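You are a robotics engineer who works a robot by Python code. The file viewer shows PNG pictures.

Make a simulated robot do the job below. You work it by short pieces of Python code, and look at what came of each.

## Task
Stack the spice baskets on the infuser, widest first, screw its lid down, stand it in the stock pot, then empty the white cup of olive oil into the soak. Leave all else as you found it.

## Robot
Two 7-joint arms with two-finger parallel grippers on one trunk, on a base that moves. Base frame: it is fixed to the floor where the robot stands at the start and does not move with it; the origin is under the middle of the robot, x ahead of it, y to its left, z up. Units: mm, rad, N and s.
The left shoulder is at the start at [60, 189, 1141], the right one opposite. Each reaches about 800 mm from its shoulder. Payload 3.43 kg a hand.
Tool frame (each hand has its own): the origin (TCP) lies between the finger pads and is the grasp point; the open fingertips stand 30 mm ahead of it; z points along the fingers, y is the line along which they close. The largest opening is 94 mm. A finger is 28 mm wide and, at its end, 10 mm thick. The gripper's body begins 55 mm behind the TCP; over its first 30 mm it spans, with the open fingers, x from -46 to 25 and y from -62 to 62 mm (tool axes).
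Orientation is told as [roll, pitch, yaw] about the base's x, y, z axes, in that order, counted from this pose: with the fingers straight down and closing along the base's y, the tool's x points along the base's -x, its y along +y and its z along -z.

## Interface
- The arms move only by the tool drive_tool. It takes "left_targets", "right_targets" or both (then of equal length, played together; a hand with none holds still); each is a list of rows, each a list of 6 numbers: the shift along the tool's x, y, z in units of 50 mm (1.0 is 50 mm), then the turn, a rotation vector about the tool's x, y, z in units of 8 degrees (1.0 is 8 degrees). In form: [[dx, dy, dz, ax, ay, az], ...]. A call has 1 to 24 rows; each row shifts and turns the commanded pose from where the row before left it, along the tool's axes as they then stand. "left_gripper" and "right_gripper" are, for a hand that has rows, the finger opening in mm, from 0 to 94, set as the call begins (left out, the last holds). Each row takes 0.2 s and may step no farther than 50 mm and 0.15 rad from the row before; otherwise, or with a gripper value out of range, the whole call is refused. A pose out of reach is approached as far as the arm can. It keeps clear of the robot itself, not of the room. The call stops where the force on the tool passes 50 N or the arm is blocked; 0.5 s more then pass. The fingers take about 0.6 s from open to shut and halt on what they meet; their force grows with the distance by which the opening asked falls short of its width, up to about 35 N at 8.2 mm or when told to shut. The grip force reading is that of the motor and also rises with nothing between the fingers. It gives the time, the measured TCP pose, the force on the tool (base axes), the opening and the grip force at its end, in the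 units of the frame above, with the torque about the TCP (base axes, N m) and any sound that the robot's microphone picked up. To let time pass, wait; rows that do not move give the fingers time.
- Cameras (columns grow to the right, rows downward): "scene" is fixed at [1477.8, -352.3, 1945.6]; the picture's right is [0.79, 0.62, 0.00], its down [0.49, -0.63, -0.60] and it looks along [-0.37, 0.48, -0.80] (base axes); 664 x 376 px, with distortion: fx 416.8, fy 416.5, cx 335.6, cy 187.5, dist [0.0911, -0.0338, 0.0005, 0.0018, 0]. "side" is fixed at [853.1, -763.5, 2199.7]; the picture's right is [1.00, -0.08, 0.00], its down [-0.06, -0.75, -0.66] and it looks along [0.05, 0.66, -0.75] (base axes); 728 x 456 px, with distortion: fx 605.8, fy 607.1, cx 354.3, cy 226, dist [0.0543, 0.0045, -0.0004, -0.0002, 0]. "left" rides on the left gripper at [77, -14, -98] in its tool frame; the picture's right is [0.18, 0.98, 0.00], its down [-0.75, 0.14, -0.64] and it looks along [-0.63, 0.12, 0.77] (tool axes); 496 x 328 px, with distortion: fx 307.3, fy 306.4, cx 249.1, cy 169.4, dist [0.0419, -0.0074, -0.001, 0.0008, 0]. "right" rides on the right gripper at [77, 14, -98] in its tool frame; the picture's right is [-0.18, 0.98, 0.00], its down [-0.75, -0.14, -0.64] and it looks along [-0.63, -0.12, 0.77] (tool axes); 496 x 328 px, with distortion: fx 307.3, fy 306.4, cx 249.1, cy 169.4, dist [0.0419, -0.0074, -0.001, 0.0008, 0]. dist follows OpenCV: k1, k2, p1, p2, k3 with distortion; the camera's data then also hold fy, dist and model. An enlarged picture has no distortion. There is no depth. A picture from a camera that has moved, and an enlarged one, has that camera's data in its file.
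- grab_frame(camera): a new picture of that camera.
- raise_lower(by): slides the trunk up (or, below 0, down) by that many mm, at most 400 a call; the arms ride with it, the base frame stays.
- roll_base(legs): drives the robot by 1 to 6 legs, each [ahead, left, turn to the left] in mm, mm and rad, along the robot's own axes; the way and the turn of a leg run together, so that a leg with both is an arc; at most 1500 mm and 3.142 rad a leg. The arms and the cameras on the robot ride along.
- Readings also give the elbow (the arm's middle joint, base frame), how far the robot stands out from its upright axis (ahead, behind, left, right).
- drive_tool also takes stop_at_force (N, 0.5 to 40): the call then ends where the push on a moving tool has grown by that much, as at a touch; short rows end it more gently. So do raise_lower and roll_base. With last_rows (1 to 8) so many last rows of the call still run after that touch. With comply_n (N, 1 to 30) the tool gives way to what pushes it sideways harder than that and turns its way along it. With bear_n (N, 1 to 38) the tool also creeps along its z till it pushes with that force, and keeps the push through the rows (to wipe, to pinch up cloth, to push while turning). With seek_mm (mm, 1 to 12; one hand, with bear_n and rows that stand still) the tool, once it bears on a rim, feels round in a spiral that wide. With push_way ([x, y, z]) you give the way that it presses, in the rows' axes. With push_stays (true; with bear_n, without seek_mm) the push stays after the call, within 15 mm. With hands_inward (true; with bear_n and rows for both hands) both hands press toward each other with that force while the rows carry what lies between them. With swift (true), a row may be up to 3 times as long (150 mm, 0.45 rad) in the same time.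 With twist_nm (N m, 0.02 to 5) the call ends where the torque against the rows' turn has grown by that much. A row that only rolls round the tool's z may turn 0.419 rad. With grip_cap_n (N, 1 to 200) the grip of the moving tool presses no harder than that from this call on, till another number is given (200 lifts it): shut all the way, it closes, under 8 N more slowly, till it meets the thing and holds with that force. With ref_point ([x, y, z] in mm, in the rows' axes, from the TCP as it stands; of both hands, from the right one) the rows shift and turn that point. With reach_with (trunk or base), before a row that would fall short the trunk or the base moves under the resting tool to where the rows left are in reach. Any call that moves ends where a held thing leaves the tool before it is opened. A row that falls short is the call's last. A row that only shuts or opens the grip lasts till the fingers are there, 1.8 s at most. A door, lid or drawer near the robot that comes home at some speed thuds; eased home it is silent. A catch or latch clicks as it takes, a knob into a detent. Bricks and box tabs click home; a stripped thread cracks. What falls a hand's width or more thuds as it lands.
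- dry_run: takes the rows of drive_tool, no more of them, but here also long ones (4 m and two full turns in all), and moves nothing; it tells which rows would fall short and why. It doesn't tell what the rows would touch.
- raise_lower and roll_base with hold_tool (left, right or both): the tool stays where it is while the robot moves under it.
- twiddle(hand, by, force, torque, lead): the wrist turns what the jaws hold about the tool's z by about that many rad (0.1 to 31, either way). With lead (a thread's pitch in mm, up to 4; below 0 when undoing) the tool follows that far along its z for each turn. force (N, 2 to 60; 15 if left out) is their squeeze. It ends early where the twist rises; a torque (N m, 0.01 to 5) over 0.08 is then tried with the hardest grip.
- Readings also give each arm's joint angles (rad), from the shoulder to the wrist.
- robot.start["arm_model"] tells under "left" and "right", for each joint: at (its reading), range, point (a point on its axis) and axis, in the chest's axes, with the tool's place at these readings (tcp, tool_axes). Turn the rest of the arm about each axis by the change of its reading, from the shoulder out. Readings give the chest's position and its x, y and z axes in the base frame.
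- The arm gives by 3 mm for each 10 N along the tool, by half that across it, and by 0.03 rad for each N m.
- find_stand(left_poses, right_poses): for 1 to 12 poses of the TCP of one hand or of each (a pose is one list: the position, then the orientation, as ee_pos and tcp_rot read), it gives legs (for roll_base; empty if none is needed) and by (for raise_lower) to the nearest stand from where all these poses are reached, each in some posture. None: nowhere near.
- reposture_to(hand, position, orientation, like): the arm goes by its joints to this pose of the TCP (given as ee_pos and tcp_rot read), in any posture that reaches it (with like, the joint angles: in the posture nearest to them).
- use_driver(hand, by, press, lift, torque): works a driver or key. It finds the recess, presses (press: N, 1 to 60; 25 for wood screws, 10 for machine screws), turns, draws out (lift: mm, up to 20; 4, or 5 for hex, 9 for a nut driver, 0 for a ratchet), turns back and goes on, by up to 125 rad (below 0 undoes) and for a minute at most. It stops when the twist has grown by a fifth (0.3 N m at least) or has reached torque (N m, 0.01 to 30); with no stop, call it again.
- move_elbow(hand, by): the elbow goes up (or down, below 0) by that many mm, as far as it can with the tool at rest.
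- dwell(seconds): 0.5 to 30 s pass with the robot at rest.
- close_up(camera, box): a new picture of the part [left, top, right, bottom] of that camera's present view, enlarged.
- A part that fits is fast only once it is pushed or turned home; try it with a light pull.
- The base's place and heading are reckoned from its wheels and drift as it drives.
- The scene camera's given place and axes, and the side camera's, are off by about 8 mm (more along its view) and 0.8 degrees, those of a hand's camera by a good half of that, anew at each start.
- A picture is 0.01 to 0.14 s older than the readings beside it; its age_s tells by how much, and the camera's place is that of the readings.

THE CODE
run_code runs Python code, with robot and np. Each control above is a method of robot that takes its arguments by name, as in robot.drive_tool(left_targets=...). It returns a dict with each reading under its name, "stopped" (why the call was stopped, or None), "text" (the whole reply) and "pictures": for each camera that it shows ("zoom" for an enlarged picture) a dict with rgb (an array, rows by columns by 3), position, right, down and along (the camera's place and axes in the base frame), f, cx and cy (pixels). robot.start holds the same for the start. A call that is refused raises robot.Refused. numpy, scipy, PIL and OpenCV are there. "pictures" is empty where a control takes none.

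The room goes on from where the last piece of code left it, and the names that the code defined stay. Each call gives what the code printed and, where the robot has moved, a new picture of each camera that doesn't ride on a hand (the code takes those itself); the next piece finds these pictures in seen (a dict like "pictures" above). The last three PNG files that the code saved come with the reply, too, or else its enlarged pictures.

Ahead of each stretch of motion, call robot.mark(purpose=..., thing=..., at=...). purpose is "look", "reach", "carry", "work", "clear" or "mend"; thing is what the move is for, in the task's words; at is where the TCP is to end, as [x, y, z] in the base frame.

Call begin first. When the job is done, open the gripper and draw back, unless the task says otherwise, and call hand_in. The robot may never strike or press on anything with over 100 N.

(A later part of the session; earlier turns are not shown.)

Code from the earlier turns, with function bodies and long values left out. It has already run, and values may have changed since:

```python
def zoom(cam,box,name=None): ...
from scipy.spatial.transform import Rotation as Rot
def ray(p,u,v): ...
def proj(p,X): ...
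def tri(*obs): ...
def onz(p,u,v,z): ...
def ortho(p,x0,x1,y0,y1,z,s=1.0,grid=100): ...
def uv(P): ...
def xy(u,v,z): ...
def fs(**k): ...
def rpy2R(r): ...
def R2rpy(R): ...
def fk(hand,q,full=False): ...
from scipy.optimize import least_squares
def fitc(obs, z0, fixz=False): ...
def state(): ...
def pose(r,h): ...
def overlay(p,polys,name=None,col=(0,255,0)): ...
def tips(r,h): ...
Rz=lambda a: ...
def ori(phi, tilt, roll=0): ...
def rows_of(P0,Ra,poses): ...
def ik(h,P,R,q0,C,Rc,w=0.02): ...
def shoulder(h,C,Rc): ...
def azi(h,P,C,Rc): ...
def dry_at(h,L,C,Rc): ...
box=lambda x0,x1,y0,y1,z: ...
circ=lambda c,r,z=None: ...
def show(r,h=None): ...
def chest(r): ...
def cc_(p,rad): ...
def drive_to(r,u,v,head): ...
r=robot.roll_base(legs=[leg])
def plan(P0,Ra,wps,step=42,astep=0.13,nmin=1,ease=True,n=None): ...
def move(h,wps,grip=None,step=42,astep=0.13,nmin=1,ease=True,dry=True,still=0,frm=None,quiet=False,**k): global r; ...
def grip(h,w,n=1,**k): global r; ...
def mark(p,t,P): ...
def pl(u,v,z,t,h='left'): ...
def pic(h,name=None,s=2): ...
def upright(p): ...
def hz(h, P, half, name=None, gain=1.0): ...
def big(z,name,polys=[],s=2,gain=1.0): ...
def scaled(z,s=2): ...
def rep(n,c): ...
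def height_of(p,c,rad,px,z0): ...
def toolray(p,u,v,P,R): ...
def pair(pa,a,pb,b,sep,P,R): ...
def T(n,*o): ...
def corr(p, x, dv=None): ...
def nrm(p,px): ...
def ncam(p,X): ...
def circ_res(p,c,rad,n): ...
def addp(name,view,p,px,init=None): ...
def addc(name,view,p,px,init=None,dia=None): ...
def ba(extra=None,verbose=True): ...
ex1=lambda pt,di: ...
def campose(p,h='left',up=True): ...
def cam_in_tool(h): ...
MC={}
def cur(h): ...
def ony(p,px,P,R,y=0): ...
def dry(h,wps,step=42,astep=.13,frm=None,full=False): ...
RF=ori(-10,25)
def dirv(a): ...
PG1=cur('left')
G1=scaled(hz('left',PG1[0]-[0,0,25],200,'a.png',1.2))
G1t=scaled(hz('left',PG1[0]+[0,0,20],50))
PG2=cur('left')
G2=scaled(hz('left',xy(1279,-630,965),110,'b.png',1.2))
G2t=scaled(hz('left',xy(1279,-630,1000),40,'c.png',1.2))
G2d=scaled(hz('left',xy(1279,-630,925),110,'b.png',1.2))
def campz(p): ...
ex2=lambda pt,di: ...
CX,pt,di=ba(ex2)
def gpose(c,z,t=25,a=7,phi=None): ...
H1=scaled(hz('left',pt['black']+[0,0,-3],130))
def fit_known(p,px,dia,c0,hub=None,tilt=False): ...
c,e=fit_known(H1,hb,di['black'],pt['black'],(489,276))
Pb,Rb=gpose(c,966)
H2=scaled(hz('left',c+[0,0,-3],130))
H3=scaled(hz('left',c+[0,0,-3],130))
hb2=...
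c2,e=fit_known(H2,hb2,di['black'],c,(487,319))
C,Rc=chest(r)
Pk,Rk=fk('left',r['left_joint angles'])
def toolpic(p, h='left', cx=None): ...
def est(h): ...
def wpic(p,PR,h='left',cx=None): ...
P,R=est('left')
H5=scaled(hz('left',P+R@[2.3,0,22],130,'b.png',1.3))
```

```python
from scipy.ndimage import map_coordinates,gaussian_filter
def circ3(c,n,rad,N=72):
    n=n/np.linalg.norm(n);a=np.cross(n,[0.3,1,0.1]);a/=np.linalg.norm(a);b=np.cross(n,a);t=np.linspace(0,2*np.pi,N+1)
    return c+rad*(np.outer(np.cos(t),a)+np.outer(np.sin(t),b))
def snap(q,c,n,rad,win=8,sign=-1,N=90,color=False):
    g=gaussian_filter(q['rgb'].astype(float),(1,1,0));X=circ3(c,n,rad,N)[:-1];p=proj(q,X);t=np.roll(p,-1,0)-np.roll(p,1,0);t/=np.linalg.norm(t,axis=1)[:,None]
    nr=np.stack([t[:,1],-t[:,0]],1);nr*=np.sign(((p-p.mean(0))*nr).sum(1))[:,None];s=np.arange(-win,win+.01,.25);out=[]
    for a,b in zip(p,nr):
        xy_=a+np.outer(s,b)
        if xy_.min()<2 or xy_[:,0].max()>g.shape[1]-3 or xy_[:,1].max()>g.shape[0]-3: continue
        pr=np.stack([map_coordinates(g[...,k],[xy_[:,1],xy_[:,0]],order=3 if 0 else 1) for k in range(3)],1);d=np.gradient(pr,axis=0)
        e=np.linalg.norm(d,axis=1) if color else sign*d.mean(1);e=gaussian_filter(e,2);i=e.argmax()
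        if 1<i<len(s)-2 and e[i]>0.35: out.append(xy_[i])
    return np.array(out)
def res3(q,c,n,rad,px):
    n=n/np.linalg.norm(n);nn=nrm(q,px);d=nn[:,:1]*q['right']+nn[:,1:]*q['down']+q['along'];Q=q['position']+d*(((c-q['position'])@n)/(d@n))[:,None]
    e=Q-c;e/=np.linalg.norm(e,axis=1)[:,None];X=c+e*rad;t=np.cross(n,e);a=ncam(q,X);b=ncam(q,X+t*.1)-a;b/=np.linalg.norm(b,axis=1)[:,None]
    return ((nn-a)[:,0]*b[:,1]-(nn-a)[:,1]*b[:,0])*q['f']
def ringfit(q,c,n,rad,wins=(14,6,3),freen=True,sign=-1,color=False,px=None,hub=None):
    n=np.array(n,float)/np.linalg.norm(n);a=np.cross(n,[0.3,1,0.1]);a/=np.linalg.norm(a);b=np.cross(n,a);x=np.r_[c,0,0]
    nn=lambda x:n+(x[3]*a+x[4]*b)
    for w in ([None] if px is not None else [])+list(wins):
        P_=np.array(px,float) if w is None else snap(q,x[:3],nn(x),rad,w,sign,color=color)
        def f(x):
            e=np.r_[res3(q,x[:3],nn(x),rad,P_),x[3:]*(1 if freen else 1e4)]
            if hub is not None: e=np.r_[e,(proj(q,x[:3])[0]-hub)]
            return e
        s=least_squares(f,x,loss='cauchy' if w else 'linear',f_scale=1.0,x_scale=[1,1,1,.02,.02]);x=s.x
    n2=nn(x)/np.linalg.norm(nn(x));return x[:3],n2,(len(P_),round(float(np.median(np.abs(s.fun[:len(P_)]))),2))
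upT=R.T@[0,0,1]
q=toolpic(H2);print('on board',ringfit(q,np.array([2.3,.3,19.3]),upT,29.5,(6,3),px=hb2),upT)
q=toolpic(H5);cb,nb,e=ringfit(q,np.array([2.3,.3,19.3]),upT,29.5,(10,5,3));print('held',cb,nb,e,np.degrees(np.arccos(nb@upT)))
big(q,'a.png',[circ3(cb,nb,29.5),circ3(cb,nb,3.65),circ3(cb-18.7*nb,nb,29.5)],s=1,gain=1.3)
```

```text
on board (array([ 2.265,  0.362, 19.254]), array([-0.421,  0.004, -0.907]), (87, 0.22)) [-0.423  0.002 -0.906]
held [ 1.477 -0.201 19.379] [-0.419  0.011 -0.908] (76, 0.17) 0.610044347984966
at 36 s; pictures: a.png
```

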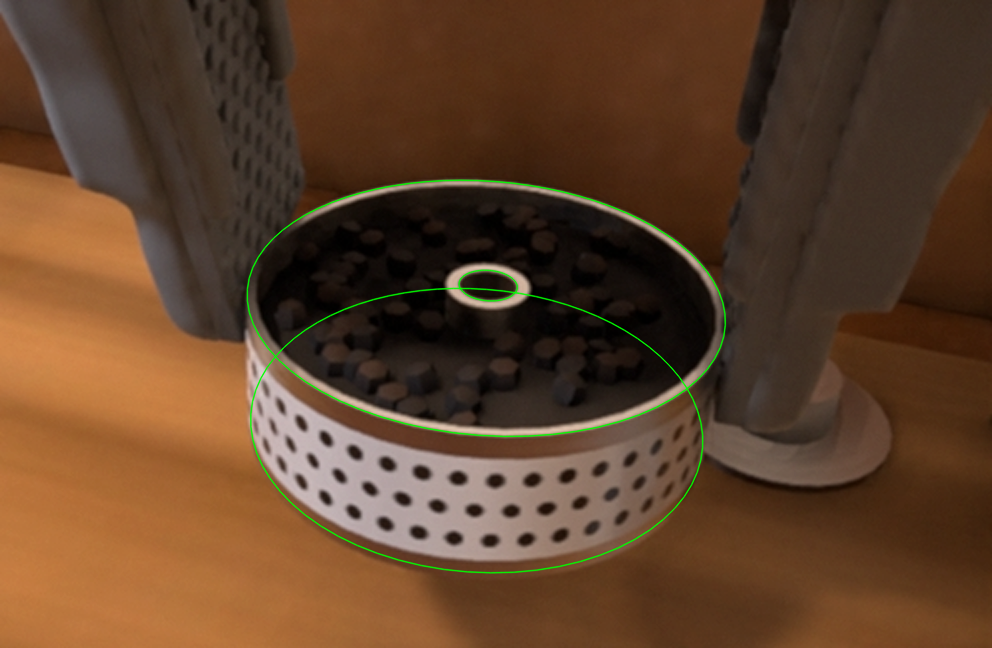

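```python
HB=19.3
def level(R,n):
    # least turn of R that makes the held thing's axis n (tool frame) upright
    a=R@n;v=np.cross(a,[0,0,1]);return Rot.from_rotvec(v).as_matrix()@R
tb=cb-HB*nb;RFb=level(RF,nb);top=pt['topF'].copy()
Ph=top+[0,0,20]-22*dirv(-10)-RFb@tb
move('left',[(xy(1450,-440,1075),ori(-3,25)),(Ph,RFb)],frm=est('left'))
PR=est('left');print(uv(PR[0]))
J1=scaled(hz('left',top+[0,0,-10],150));J1t=scaled(hz('left',top+[0,0,-8],40))
big(wpic(J1,PR),'a.png',[[top],circ(pt['discF'],49.05),[pt['footF']],circ3(PR[0]+PR[1]@cb,PR[1]@nb,29.5)],s=1,gain=1.3);big(wpic(J1t,PR),'b.png',[[top]],s=1,gain=1.3)
```

```text
t 39.4 stopped None
left uv [1252.3 -627.1 1067.8] tilt 24.8 F [0.7, 0.7, -0.5] T [0.01, 0.0, 0.02] w 58.8 g 27.3 q [ 0.4  -0.06  1.23  1.54 -1.1   0.41  2.02]
  | left joints allow a turn about the tool's z of: [5.934, -1.222]
  rows 14 err [ 1.3 -4.   0.7] deg 0.58
[1251.959 -628.292 1067.173]
at 39 s; pictures: scene, side, a.png, b.png
```

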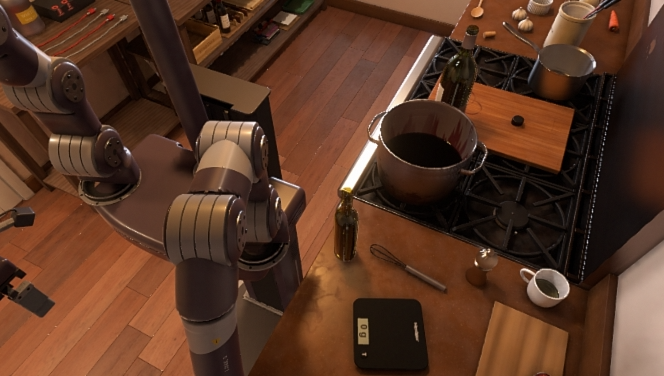

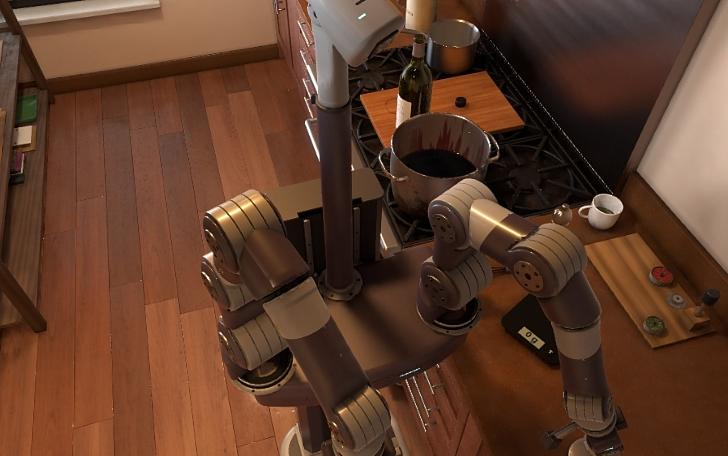

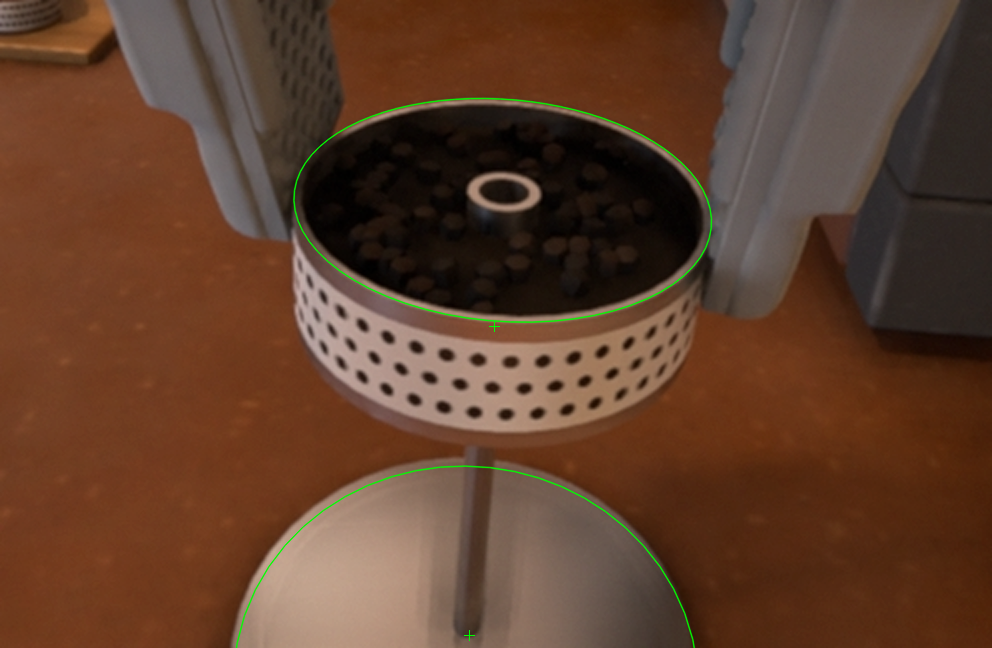

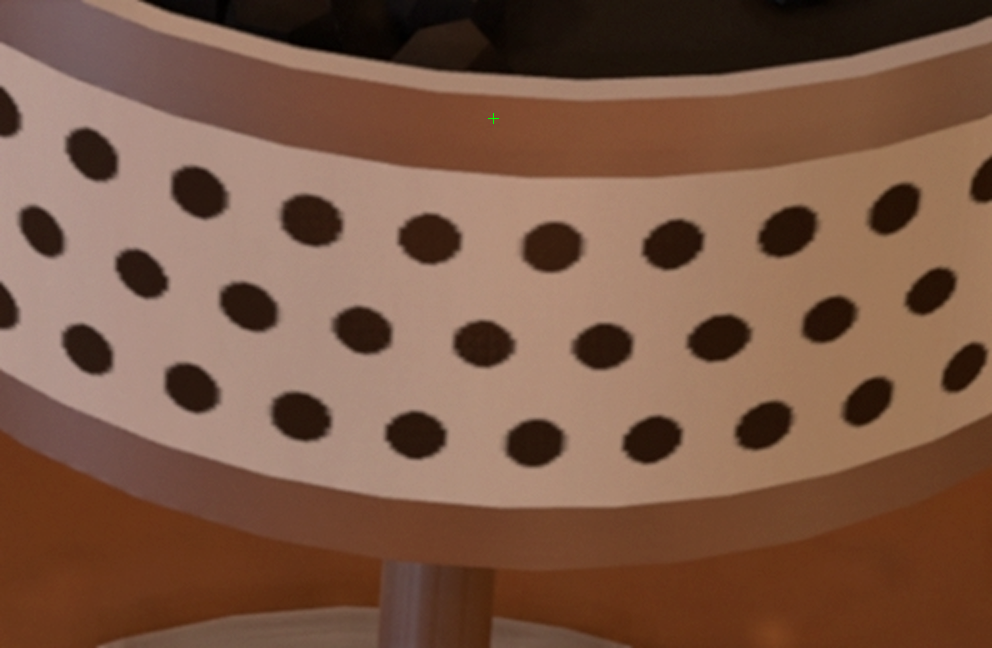

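```python
def discfit(p,PR,c0,name=None,hub=None):
    q=wpic(p,PR);c,n,e=ringfit(q,np.array(c0,float),[0,0,1],49.05,(16,8,4),freen=False,color=True)
    if name: big(q,name,[circ(c,49.05),[c+[0,0,2]],circ(c+[0,0,2],2.95)],s=1,gain=1.3)
    return c,e
for p,PRr,t in [(G1,PG1,(G1t,(485,64))),(G2,PG2,(G2t,(485,74))),(G2d,PG2,(G2t,(485,74)))]:
    c_,e=discfit(p,PRr,pt['discF']);o,d=ray(wpic(t[0],PRr),*t[1]);X=o+d*((c_-o)[:2]@d[:2])/(d[:2]@d[:2]);print(uv(c_),e,'top rel',uv(X-c_))
J2=scaled(hz('left',pt['discF']+[0,0,10],90));cd,e=discfit(J2,PR,pt['discF']+[0,0,1],'a.png');print(uv(cd),e)
cd1,e=discfit(J1,PR,pt['discF']+[0,0,1]);print(uv(cd1),e)
q=toolpic(J1);cb,nb,e=ringfit(q,cb,nb,29.5,(6,3));print(cb,nb,e,'lean',np.degrees(uv(PR[1]@nb)[:2]))
```

```text
[1278.482 -630.812  923.99 ] (68, 0.27) top rel [ 0.013  0.359 84.81 ]
[1279.004 -630.914  922.977] (38, 0.25) top rel [ 0.018  0.318 84.625]
[1278.958 -630.892  923.014] (38, 0.26) top rel [ 0.017  0.299 84.625]
[1279.645 -630.014  925.263] (45, 0.24)
[1279.631 -630.127  925.296] (45, 0.24)
[ 1.514 -0.199 19.553] [-0.42   0.01  -0.908] (72, 0.22) lean [0.032 0.24 ]
at 39 s; pictures: a.png
```

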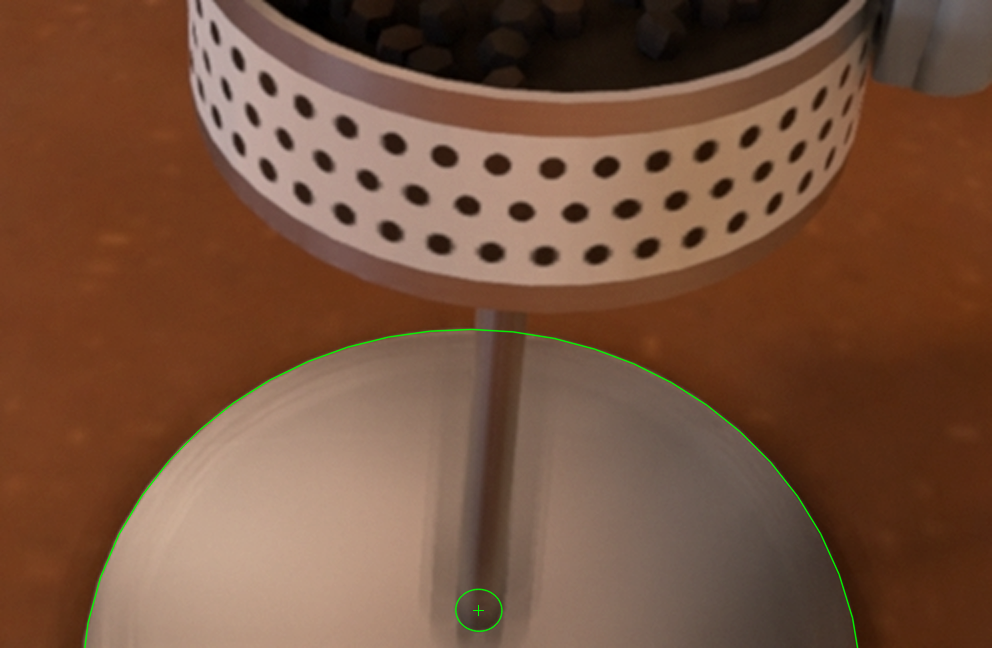

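```python
TOPOFF=xy(0,0.3,84.7)
def align(cb,nb,H,name='a.png'):
    global PR,cd
    PR=est('left');p=scaled(hz('left',pt['discF']+[0,0,10],100));cd,e=discfit(p,PR,cd,name)
    bot=PR[0]+PR[1]@(cb-H*nb);dlt=cd+TOPOFF-bot
    print('disc',uv(cd).round(1),e,'tip-bore',uv(dlt).round(2),'lean',np.degrees(uv(PR[1]@nb)[:2]).round(2));return dlt
tb=cb-HB*nb;RFb=level(PR[1],nb)
move('left',[(cd+TOPOFF+[0,0,4]-RFb@tb,RFb)],frm=PR,step=12)
dlt=align(cb,nb,HB)
```

```text
t 41.4 stopped None
left uv [1271.9 -629.4 1049.9] tilt 24.8 F [0.2, 0.0, -0.2] T [0.0, -0.01, -0.01] w 58.8 g 28.0 q [ 0.46  0.    1.26  1.45 -1.16  0.38  2.02]
  | left joints allow a turn about the tool's z of: [5.934, -1.222]
  rows 5 err [-1.2 -0.9 -1.1] deg 0.24
disc [1279.2 -631.   924.5] (40, 0.24) tip-bore [ 0.69  0.07 -3.34] lean [0.03 0.21]
at 41 s; pictures: scene, side, a.png
```

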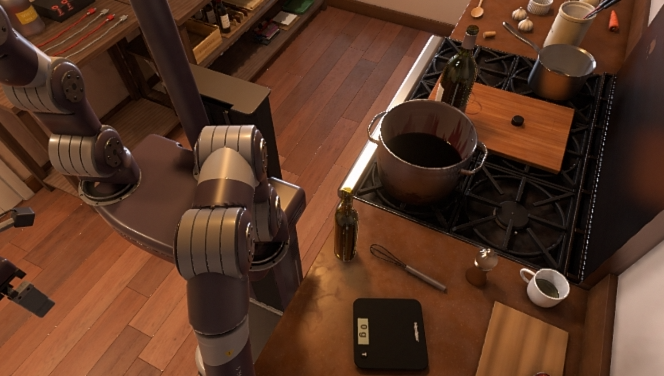

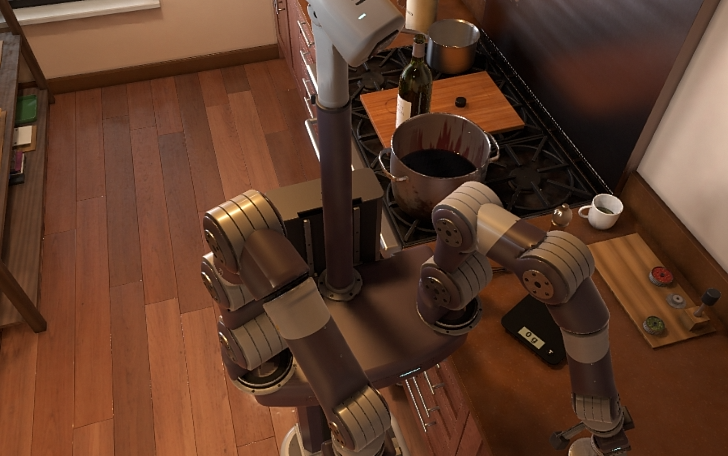

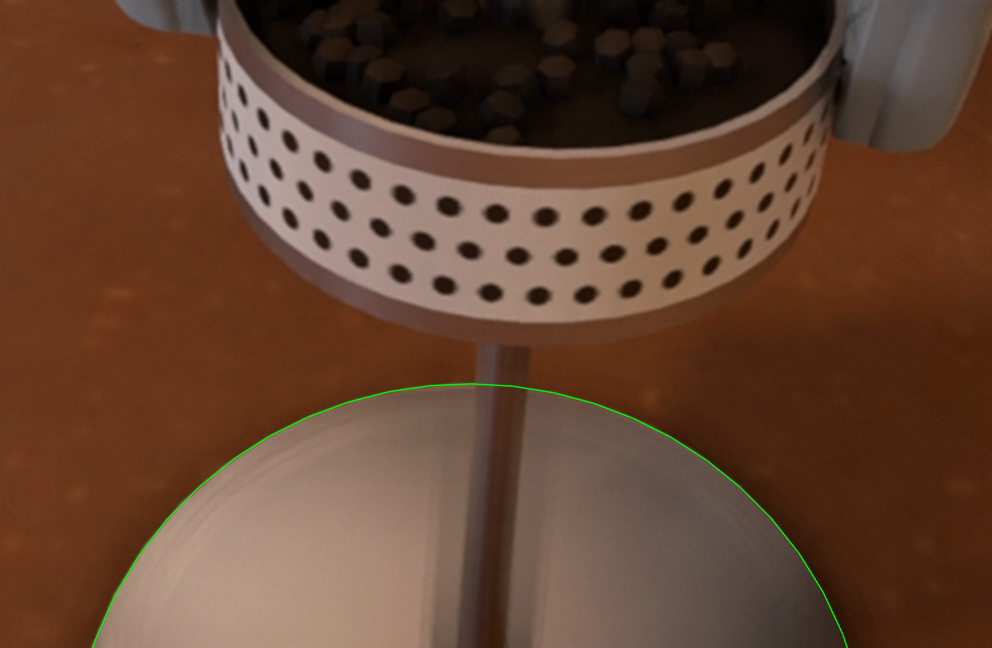

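```python
P,R=PR;h_=np.array([dlt[0],dlt[1],0])
def raw(h,PR,poses,g=None,quiet=False,**k):
    global r
    a={h+'_targets':rows_of(*PR,poses)}
    if g is not None:a[h+'_gripper']=g
    r=robot.drive_tool(**a,**k)
    if not quiet: show(r,h)
    return r
raw('left',PR,[(P+h_+[0,0,-z],R) for z in [1,3,5,8,12,16,20,24,28]],stop_at_force=4)
PR=est('left');print(uv(PR[0]-P))
J3=scaled(hz('left',PR[0]+PR[1]@cb+[0,0,-15],130,'a.png',1.3))
```

```text
t 43.6 stopped None
left uv [1273.8 -627.8 1023.3] tilt 24.8 F [-0.6, -0.7, -0.3] T [0.01, 0.0, -0.01] w 58.8 g 27.7 q [ 0.46  0.04  1.37  1.34 -1.23  0.37  2.09]
  | left joints allow a turn about the tool's z of: [5.934, -1.222]
[  1.515   0.97  -27.5  ]
at 44 s; pictures: scene, side, a.png
```

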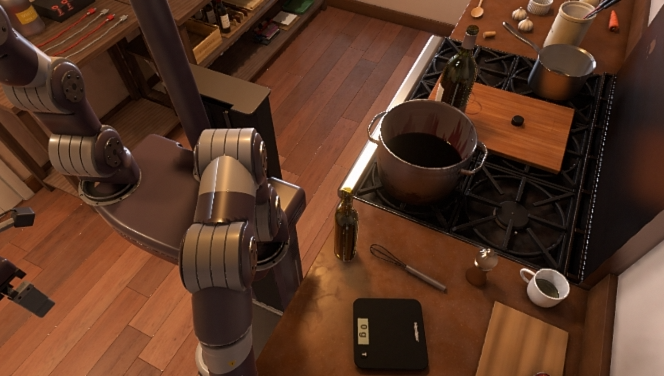

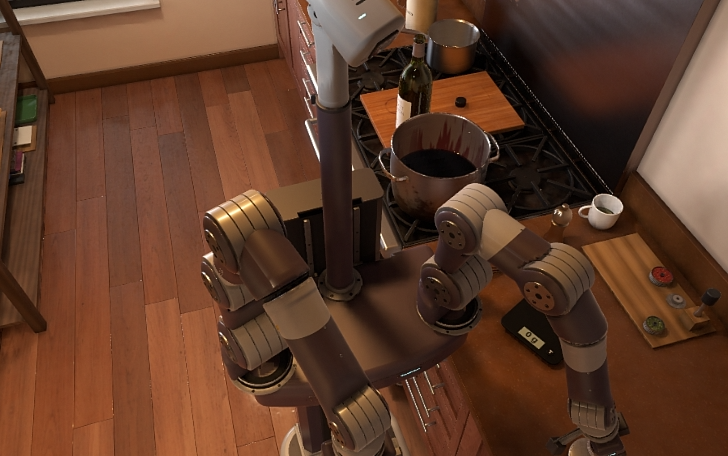

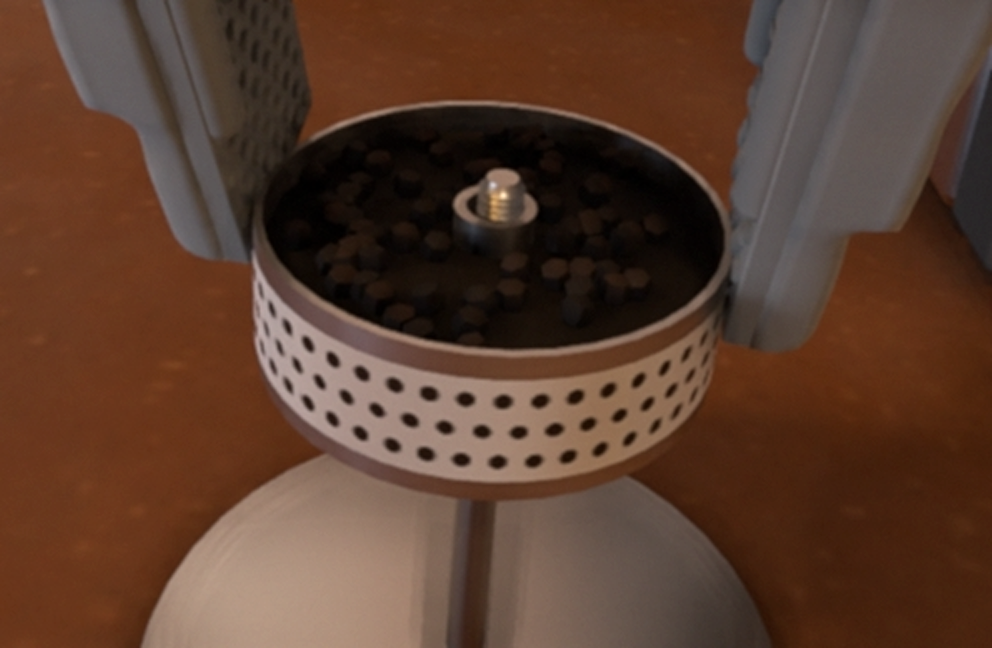

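```python
P,R=PR
raw('left',PR,[(P+xy(0,-0.5,0)+[0,0,-z],R) for z in [5,10,15,20,25,30,35,40,45,50,54,57,59,61,63,65]],stop_at_force=4)
PR=est('left');print(uv(PR[0]-P),uv(PR[0]))
J4=scaled(hz('left',PR[0]+PR[1]@cb+[0,0,0],200,'a.png',1.3))
cd,e=discfit(J4,PR,cd);q=wpic(J4,PR);c_,n_,e2=ringfit(q,PR[0]+PR[1]@cb,[0,0,1],29.5,(6,3));print(uv(cd),e,uv(c_-cd),n_,e2)
```

```text
t 47.3 stopped stopped in row 16 (left hand): the force on the tool changed by as much as was asked; the commanded pose now lies on the row's line, as far along as the tool got
left uv [1273.3 -626.8  963.7] tilt 24.8 F [-0.6, -0.4, 0.3] T [0.01, 0.0, 0.0] w 58.8 g 27.7 q [ 0.46  0.21  1.52  1.08 -1.39  0.36  2.27]
  | left joints allow a turn about the tool's z of: [6.283, -0.873]
  | stopped in row 16 (left hand): the force on the tool changed by as much as was asked; the commanded pose now lies on the row's line, as far along as the tool got
[  0.515   0.629 -60.085] [1273.828 -627.86   962.639]
[1279.497 -629.583  922.964] (65, 0.61) [ 0.928  0.546 21.39 ] [-0.007  0.002  1.   ] (70, 0.18)
at 47 s; pictures: scene, side, a.png
```

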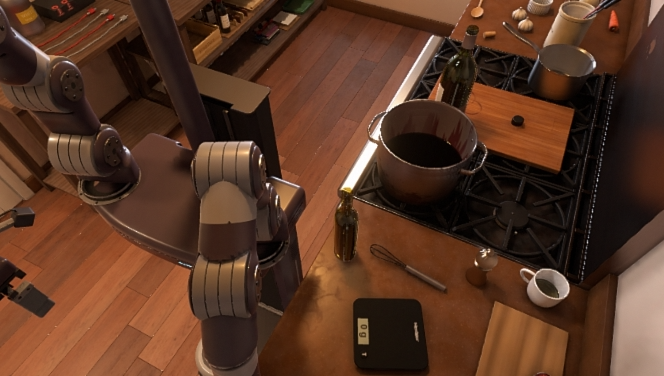

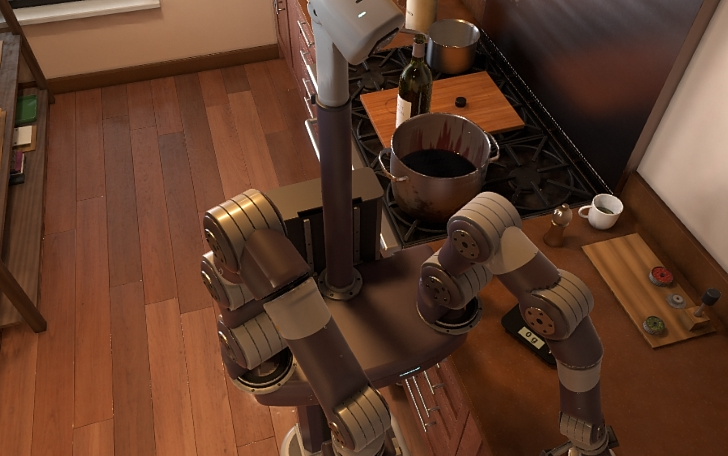

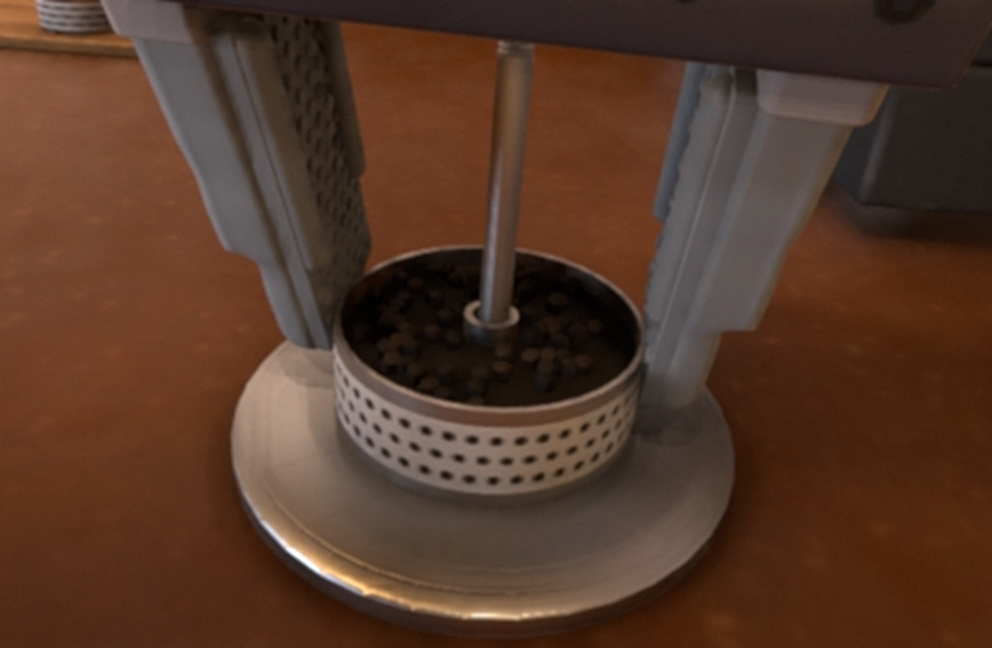

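```python
mark('clear','widest spice basket',PR[0]+[0,0,90])
grip('left',70,1)
PR=est('left')
Pb,Rb=gpose(pt['red'],964)
mark('reach','middle spice basket',Pb)
move('left',[(PR[0]+[0,0,45],PR[1]),(PR[0]+xy(5,4,92),RF),(xy(1470,-450,1075),ori(-3,25)),(Pb+[0,0,40]-18*dirv(5),Rb)],frm=PR)
PR=est('left');print(uv(PR[0]))
K1=scaled(hz('left',pt['red']+[0,0,-3],130))
big(wpic(K1,PR),'a.png',[circ(pt['red'],di['red']/2),[pt['red']],[pt['lid']]],s=1,gain=1.3)
K2=pic('left','b.png');PK=PR
K3=scaled(hz('left',xy(1683,-415,1000),110,'c.png',1.8))
```

```text
t 47.8 stopped None
left uv [1273.5 -626.8  963.6] tilt 24.8 F [0.4, 0.0, 0.3] T [0.01, 0.02, 0.02] w 69.8 g 0.1 q [ 0.46  0.22  1.52  1.08 -1.39  0.36  2.26]
  | left joints allow a turn about the tool's z of: [6.283, -0.873]
t 52.4 stopped None
left uv [1668.3 -284.  1006. ] tilt 25.0 F [0.4, -0.4, -0.5] T [-0.02, 0.01, 0.02] w 69.8 g 0.1 q [ 1.66  1.41 -0.26  1.21 -0.02  0.35  0.02]
  | left joints allow a turn about the tool's z of: [2.967, -2.967]
  rows 17 err [ 0.2 -1.4  1.9] deg 0.16
[1669.089 -284.732 1005.971]
at 52 s; pictures: scene, side, a.png, b.png, c.png
```

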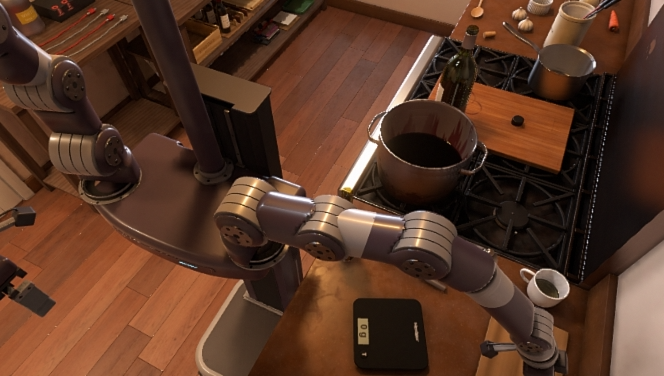

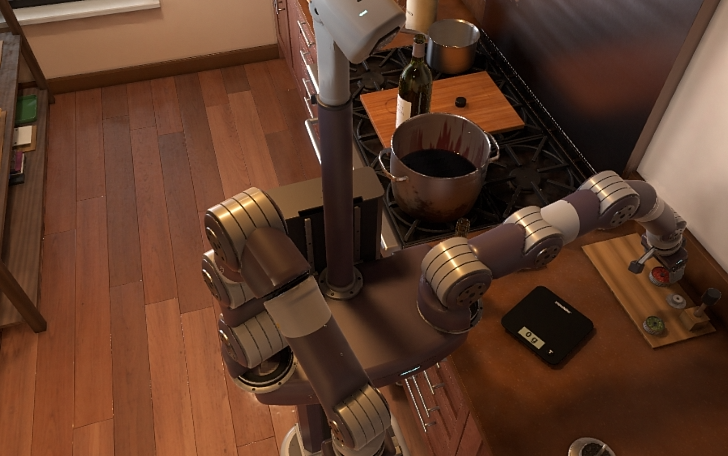

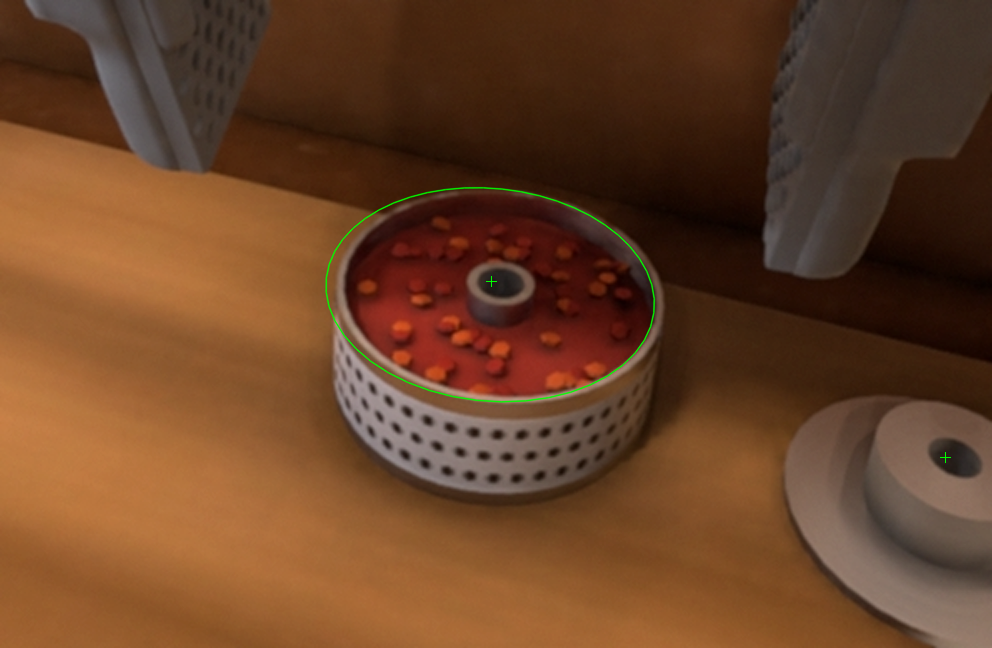

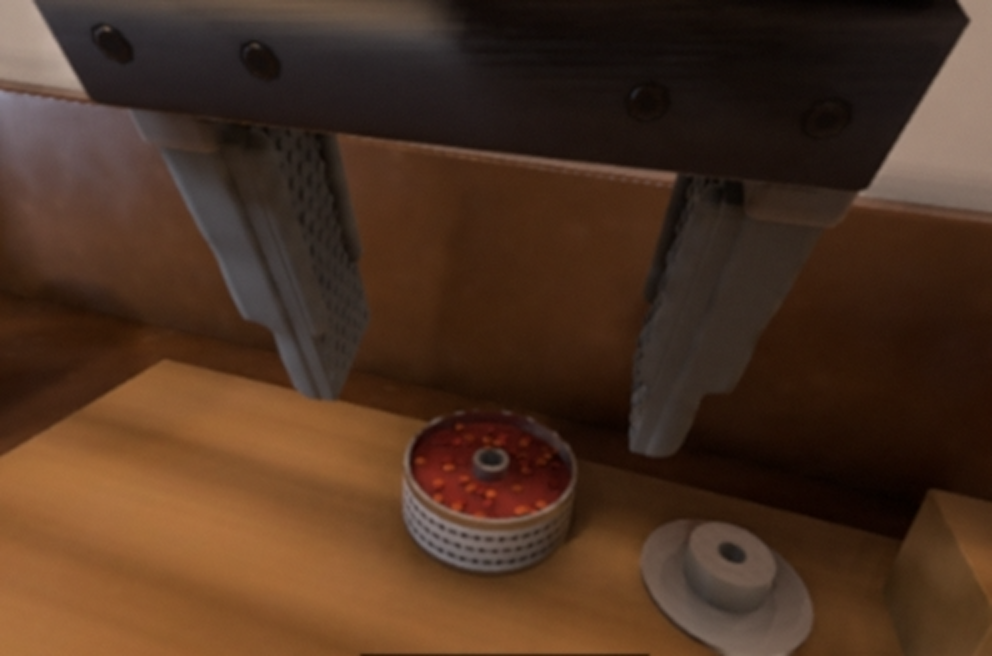

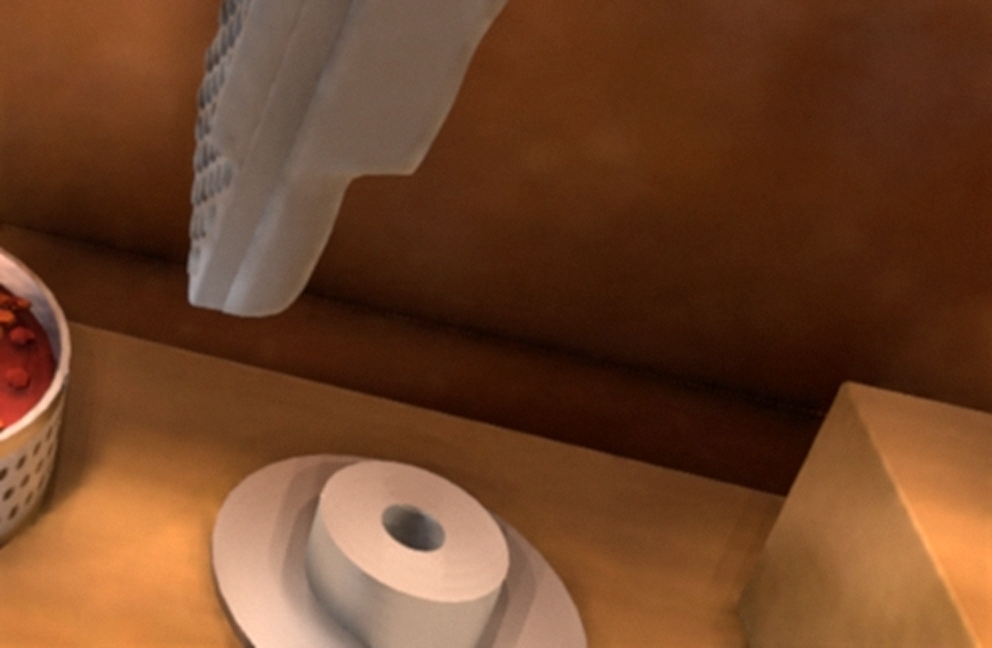

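```python
q=wpic(K1,PR);c,n_,e=ringfit(q,pt['red']+xy(0,-1.3,0),[0,0,1],25.05,(6,3),freen=False,hub=np.array([500,283]));print(uv(c),e,'bottom',height_of(q,c,25.05,[(495,505),(420,490),(580,483)],930))
Pb,Rb=gpose(c,c[2]+16.5)
move('left',[(Pb,Rb)],step=18,grip=63,frm=PR)
PR=est('left');K4=scaled(hz('left',c+[0,0,-3],130));q=wpic(K4,PR)
c2,n_,e=ringfit(q,c,[0,0,1],25.05,(16,8,3),freen=False);print(uv(c2),e,PR[1].T@(c2-PR[0]))
big(q,'a.png',[circ(c2,25.05),[c2]],s=1,gain=1.3)
```

```text
[1695.378 -283.25   947.688] (89, 0.26) bottom 928.6168564304473
t 54.1 stopped None
left uv [1688.4 -283.6  963.9] tilt 25.0 F [-0.2, 0.7, 0.4] T [0.01, -0.04, 0.01] w 62.8 g 0.0 q [ 1.66  1.61 -0.27  0.93  0.    0.44 -0.01]
  | left joints allow a turn about the tool's z of: [2.967, -2.967]
  rows 5 err [-0.5 -0.5 -0.7] deg 0.30
[1694.848 -281.947  946.638] (77, 0.27) [ 1.006  1.482 18.365]
at 54 s; pictures: scene, side, a.png
```

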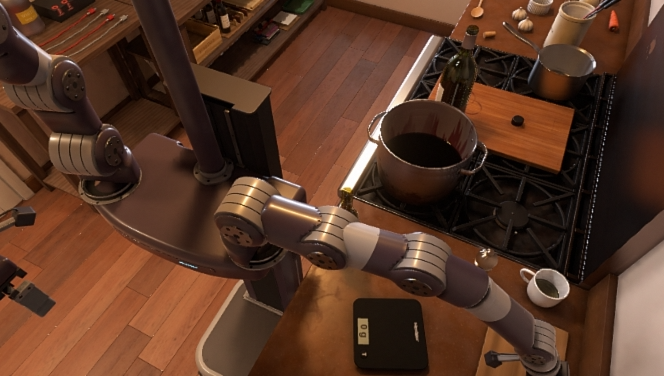

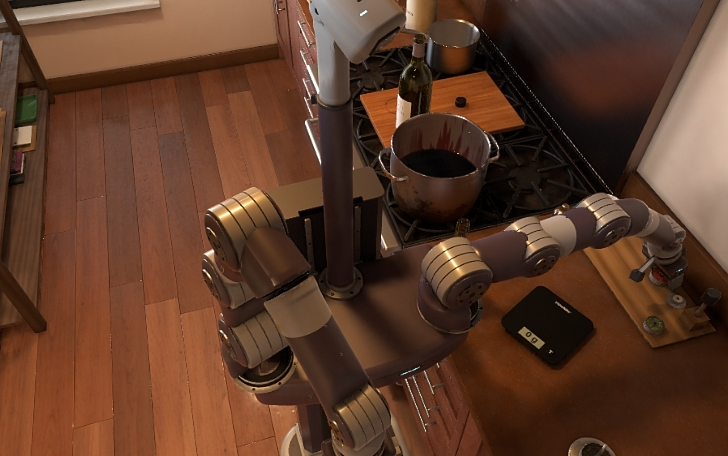

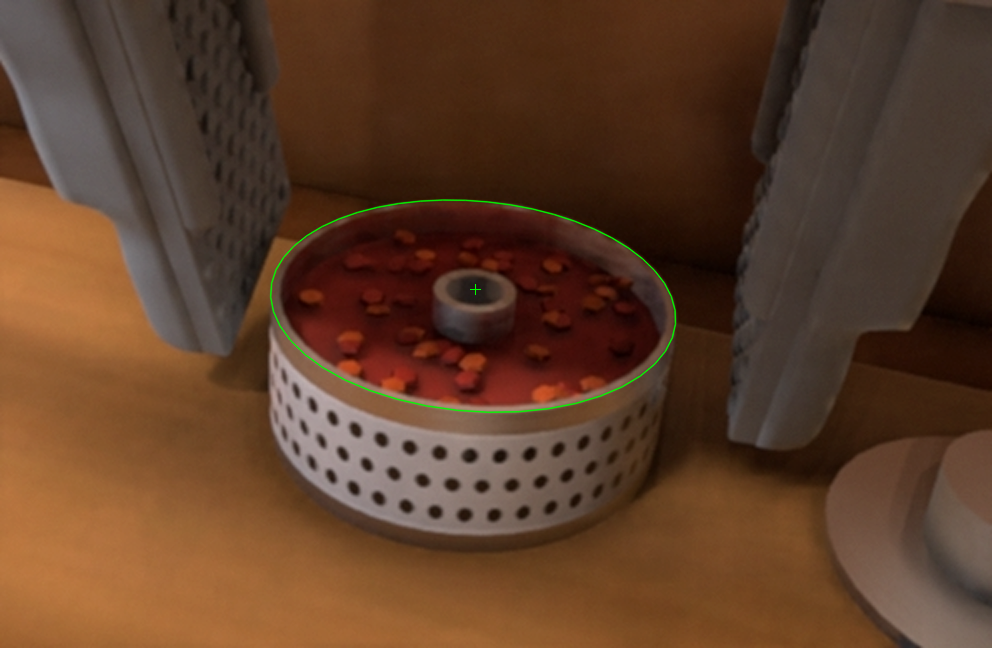

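```python
KL=scaled(hz('left',pt['lid']+[0,0,-4],80));PKL=PR
grip('left',43,1)
PR=est('left');K5=scaled(hz('left',c2+[0,0,-3],130));upT=PR[1].T@[0,0,1]
cb,nb,e=ringfit(toolpic(K5),np.array([1,-.2,18.4]),upT,25.05,(12,6,3));print(cb,nb,e,upT)
def carry_to_post(cb,nb,H,gap=7,via=(1470,-440,1085)):
    global PR
    PR=est('left');Rl=level(RF,nb);Pe=top_now+[0,0,gap]-Rl@(cb-H*nb)
    move('left',[(PR[0]+[0,0,45]-10*dirv(4),PR[1]),(xy(*via),ori(-3,25)),(Pe+xy(18,22,18),Rl),(Pe,Rl)],frm=PR)
    PR=est('left')
top_now=xy(1279.4,-630,1008.8);cd=top_now-TOPOFF
mark('carry','middle spice basket',xy(1273,-629,982))
carry_to_post(cb,nb,HB)
K6=scaled(hz('left',PR[0]+PR[1]@cb,110));q=toolpic(K6);cb,nb,e=ringfit(q,cb,nb,25.05,(8,4,3));print(cb,nb,e)
big(q,'b.png',[circ3(cb,nb,25.05),circ3(cb,nb,3.65),circ3(cb-HB*nb,nb,25.05)],s=1,gain=1.3)
dlt=align(cb,nb,HB)
```

```text
t 54.8 stopped None
left uv [1688.9 -283.4  964.4] tilt 24.9 F [-0.8, 0.2, 0.0] T [0.02, 0.01, 0.03] w 49.2 g 27.5 q [ 1.66  1.61 -0.27  0.92  0.    0.45 -0.01]
  | left joints allow a turn about the tool's z of: [2.967, -2.967]
[ 1.052 -0.236 18.823] [-0.419  0.007 -0.908] (68, 0.21) [-0.422  0.    -0.907]
t 59.2 stopped None
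left uv [1272.7 -629.5 1051.6] tilt 24.8 F [0.4, -0.9, 0.1] T [-0.01, 0.0, -0.03] w 49.2 g 28.0 q [ 0.46 -0.02  1.3   1.42 -1.12  0.39  1.98]
  | left joints allow a turn about the tool's z of: [5.934, -1.222]
  rows 17 err [ 0.  -1.4 -1.2] deg 0.25
[ 1.056 -0.183 19.07 ] [-0.419  0.006 -0.908] (72, 0.2)
disc [1279.9 -629.2  924.6] (37, 0.32) tip-bore [ 0.32  2.24 -5.18] lean [0.   0.06]
at 59 s; pictures: scene, side, b.png, a.png
```

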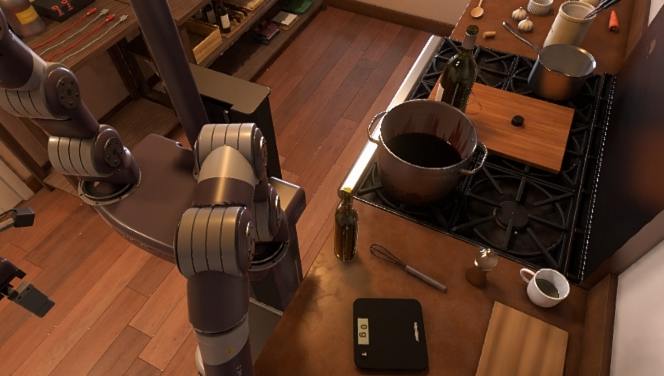

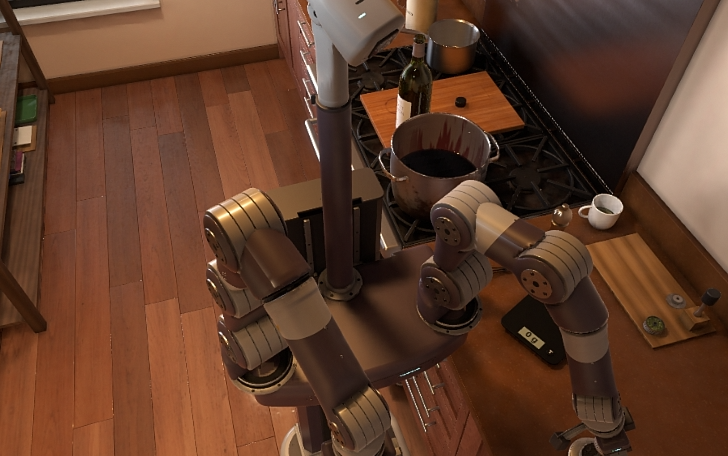

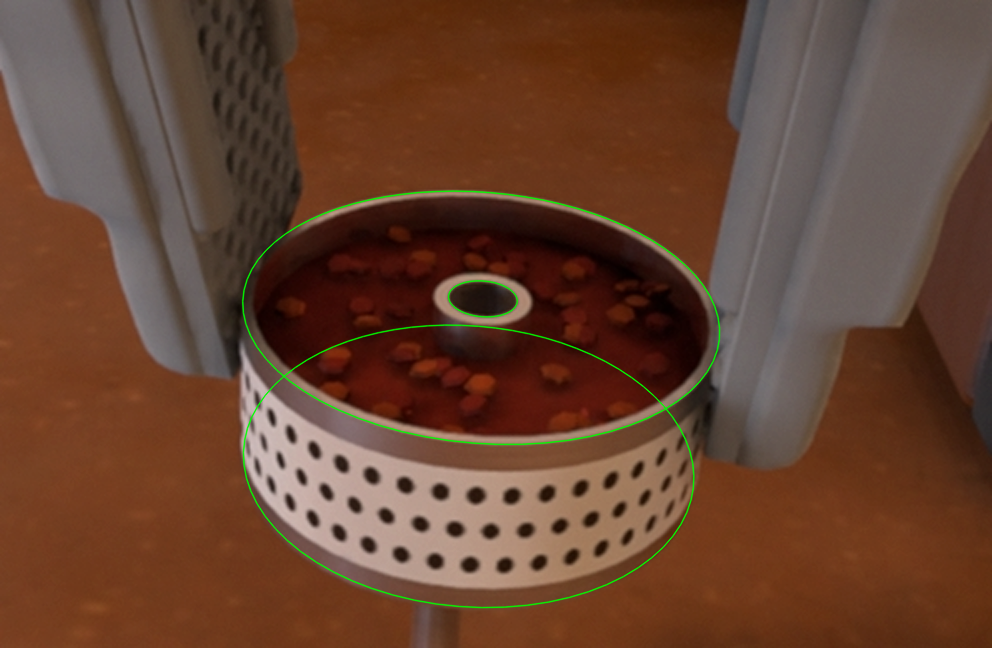

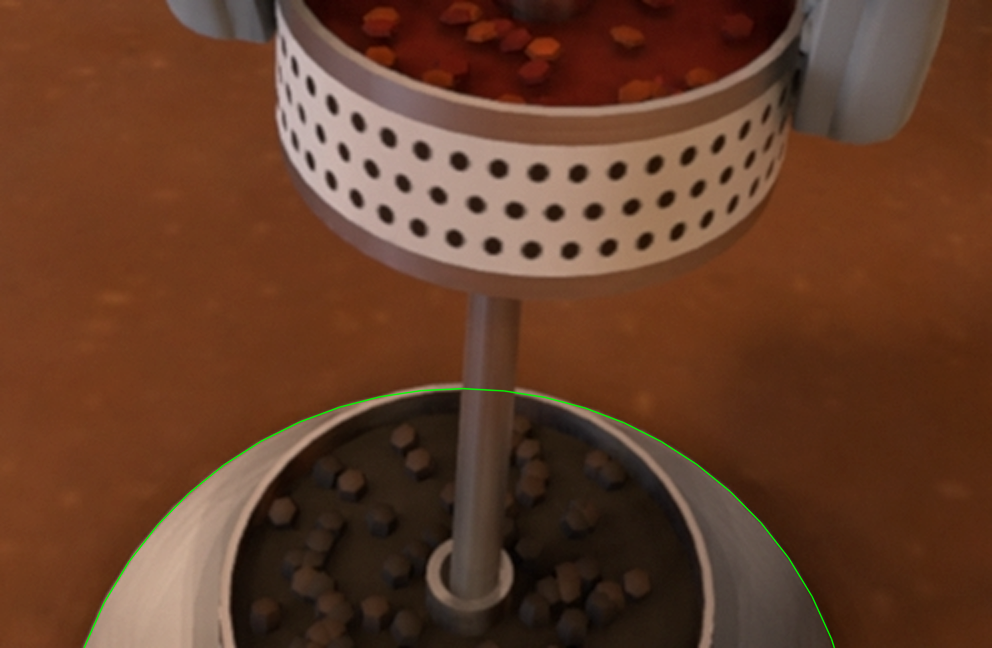

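```python
def shaft(q,A,B,half=3.0,win=10):
    # middle line of an upright rod between the points A and B, from its two edges
    g=gaussian_filter(q['rgb'].astype(float),(1,1,0));out=[];wid=[]
    for t in np.linspace(0,1,25):
        X=A+(B-A)*t;d=X-q['position'];s=np.cross(d,[0,0,1]);s/=np.linalg.norm(s);pl_,pc,pr_=proj(q,[X-half*s,X,X+half*s]);nr=(pr_-pl_)/np.linalg.norm(pr_-pl_);e=[]
        for p0 in (pl_,pr_):
            ss=np.arange(-win,win+.01,.25);xy_=p0+np.outer(ss,nr)
            pr=np.stack([map_coordinates(g[...,k],[xy_[:,1],xy_[:,0]],order=1) for k in range(3)],1);pr=pr/pr.sum(1,keepdims=True)
            e.append(xy_[gaussian_filter(np.linalg.norm(np.gradient(pr,axis=0),axis=1),2).argmax()])
        m=(e[0]+e[1])/2;o,dd=ray(q,*m);Y=o+dd*((X-o)@dd);out.append((Y-X)@s);wid.append(np.linalg.norm(e[1]-e[0])/np.linalg.norm(pr_-pl_)*2*half)
    return np.median(out),np.std(out),np.median(wid),s
p=scaled(hz('left',pt['discF']+[0,0,10],100));q=wpic(p,PR)
o_,sd,wd,s=shaft(q,cd+TOPOFF+[0,0,-24],cd+TOPOFF+[0,0,-38]);print(o_,sd,wd,uv(s))
c_,n_,e=ringfit(q,cd+[0,0,21.3],[0,0,1],29.5,(10,5,3),freen=False);print('black rel disc',uv(c_-cd),e)
dlt2=dlt+o_*s;print(uv(dlt2))
```

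```text
-0.08417693151569723 0.1721807788853563 5.718739191644706 [-0.026 -1.     0.   ]
black rel disc [ 0.717  0.696 20.956] (49, 0.22)
[ 0.322  2.321 -5.182]
at 59 s; pictures: 334_zoom.png
```

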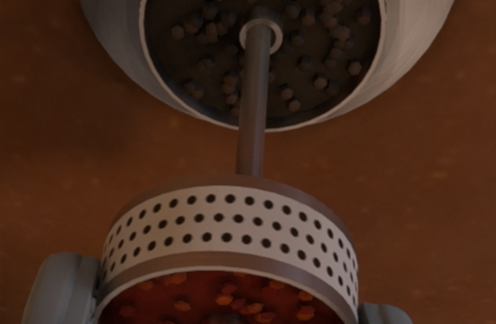

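```python
def thread_on(dlt,depth,drift=xy(-0.5,-0.6,0)):
    global PR
    P,R=PR;g=-dlt[2];h_=np.array([dlt[0],dlt[1],0]);end=g+depth
    zs=[max(g-3.5,0),g-2,g,g+2.5,g+6]
    while zs[-1]+5<end-3: zs.append(zs[-1]+5)
    zs+=[end-2,end,end+2,end+4,end+6]
    raw('left',PR,[(P+h_+drift*np.clip(z/30,0,1)+[0,0,-z],R) for z in zs],stop_at_force=4)
    PR=est('left');print('moved',uv(PR[0]-P),'expected',-end,uv(PR[0]))
thread_on(dlt2+xy(0,-0.15,0),83-19.3)
K7=scaled(hz('left',PR[0]+PR[1]@cb+[0,0,-8],200,'a.png',1.3))
```

```text
t 63.7 stopped stopped in row 20 (left hand): the force on the tool changed by as much as was asked; the commanded pose now lies on the row's line, as far along as the tool got
left uv [1272.8 -627.9  982.3] tilt 24.8 F [0.6, -0.4, -0.5] T [0.02, 0.0, -0.04] w 49.2 g 27.6 q [ 0.46  0.14  1.52  1.13 -1.32  0.36  2.19]
  | left joints allow a turn about the tool's z of: [6.109, -0.873]
  | stopped in row 20 (left hand): the force on the tool changed by as much as was asked; the commanded pose now lies on the row's line, as far along as the tool got
moved [  0.437   1.682 -69.139] expected -68.88154605534267 [1273.059 -628.105  982.382]
at 64 s; pictures: scene, side, a.png
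```

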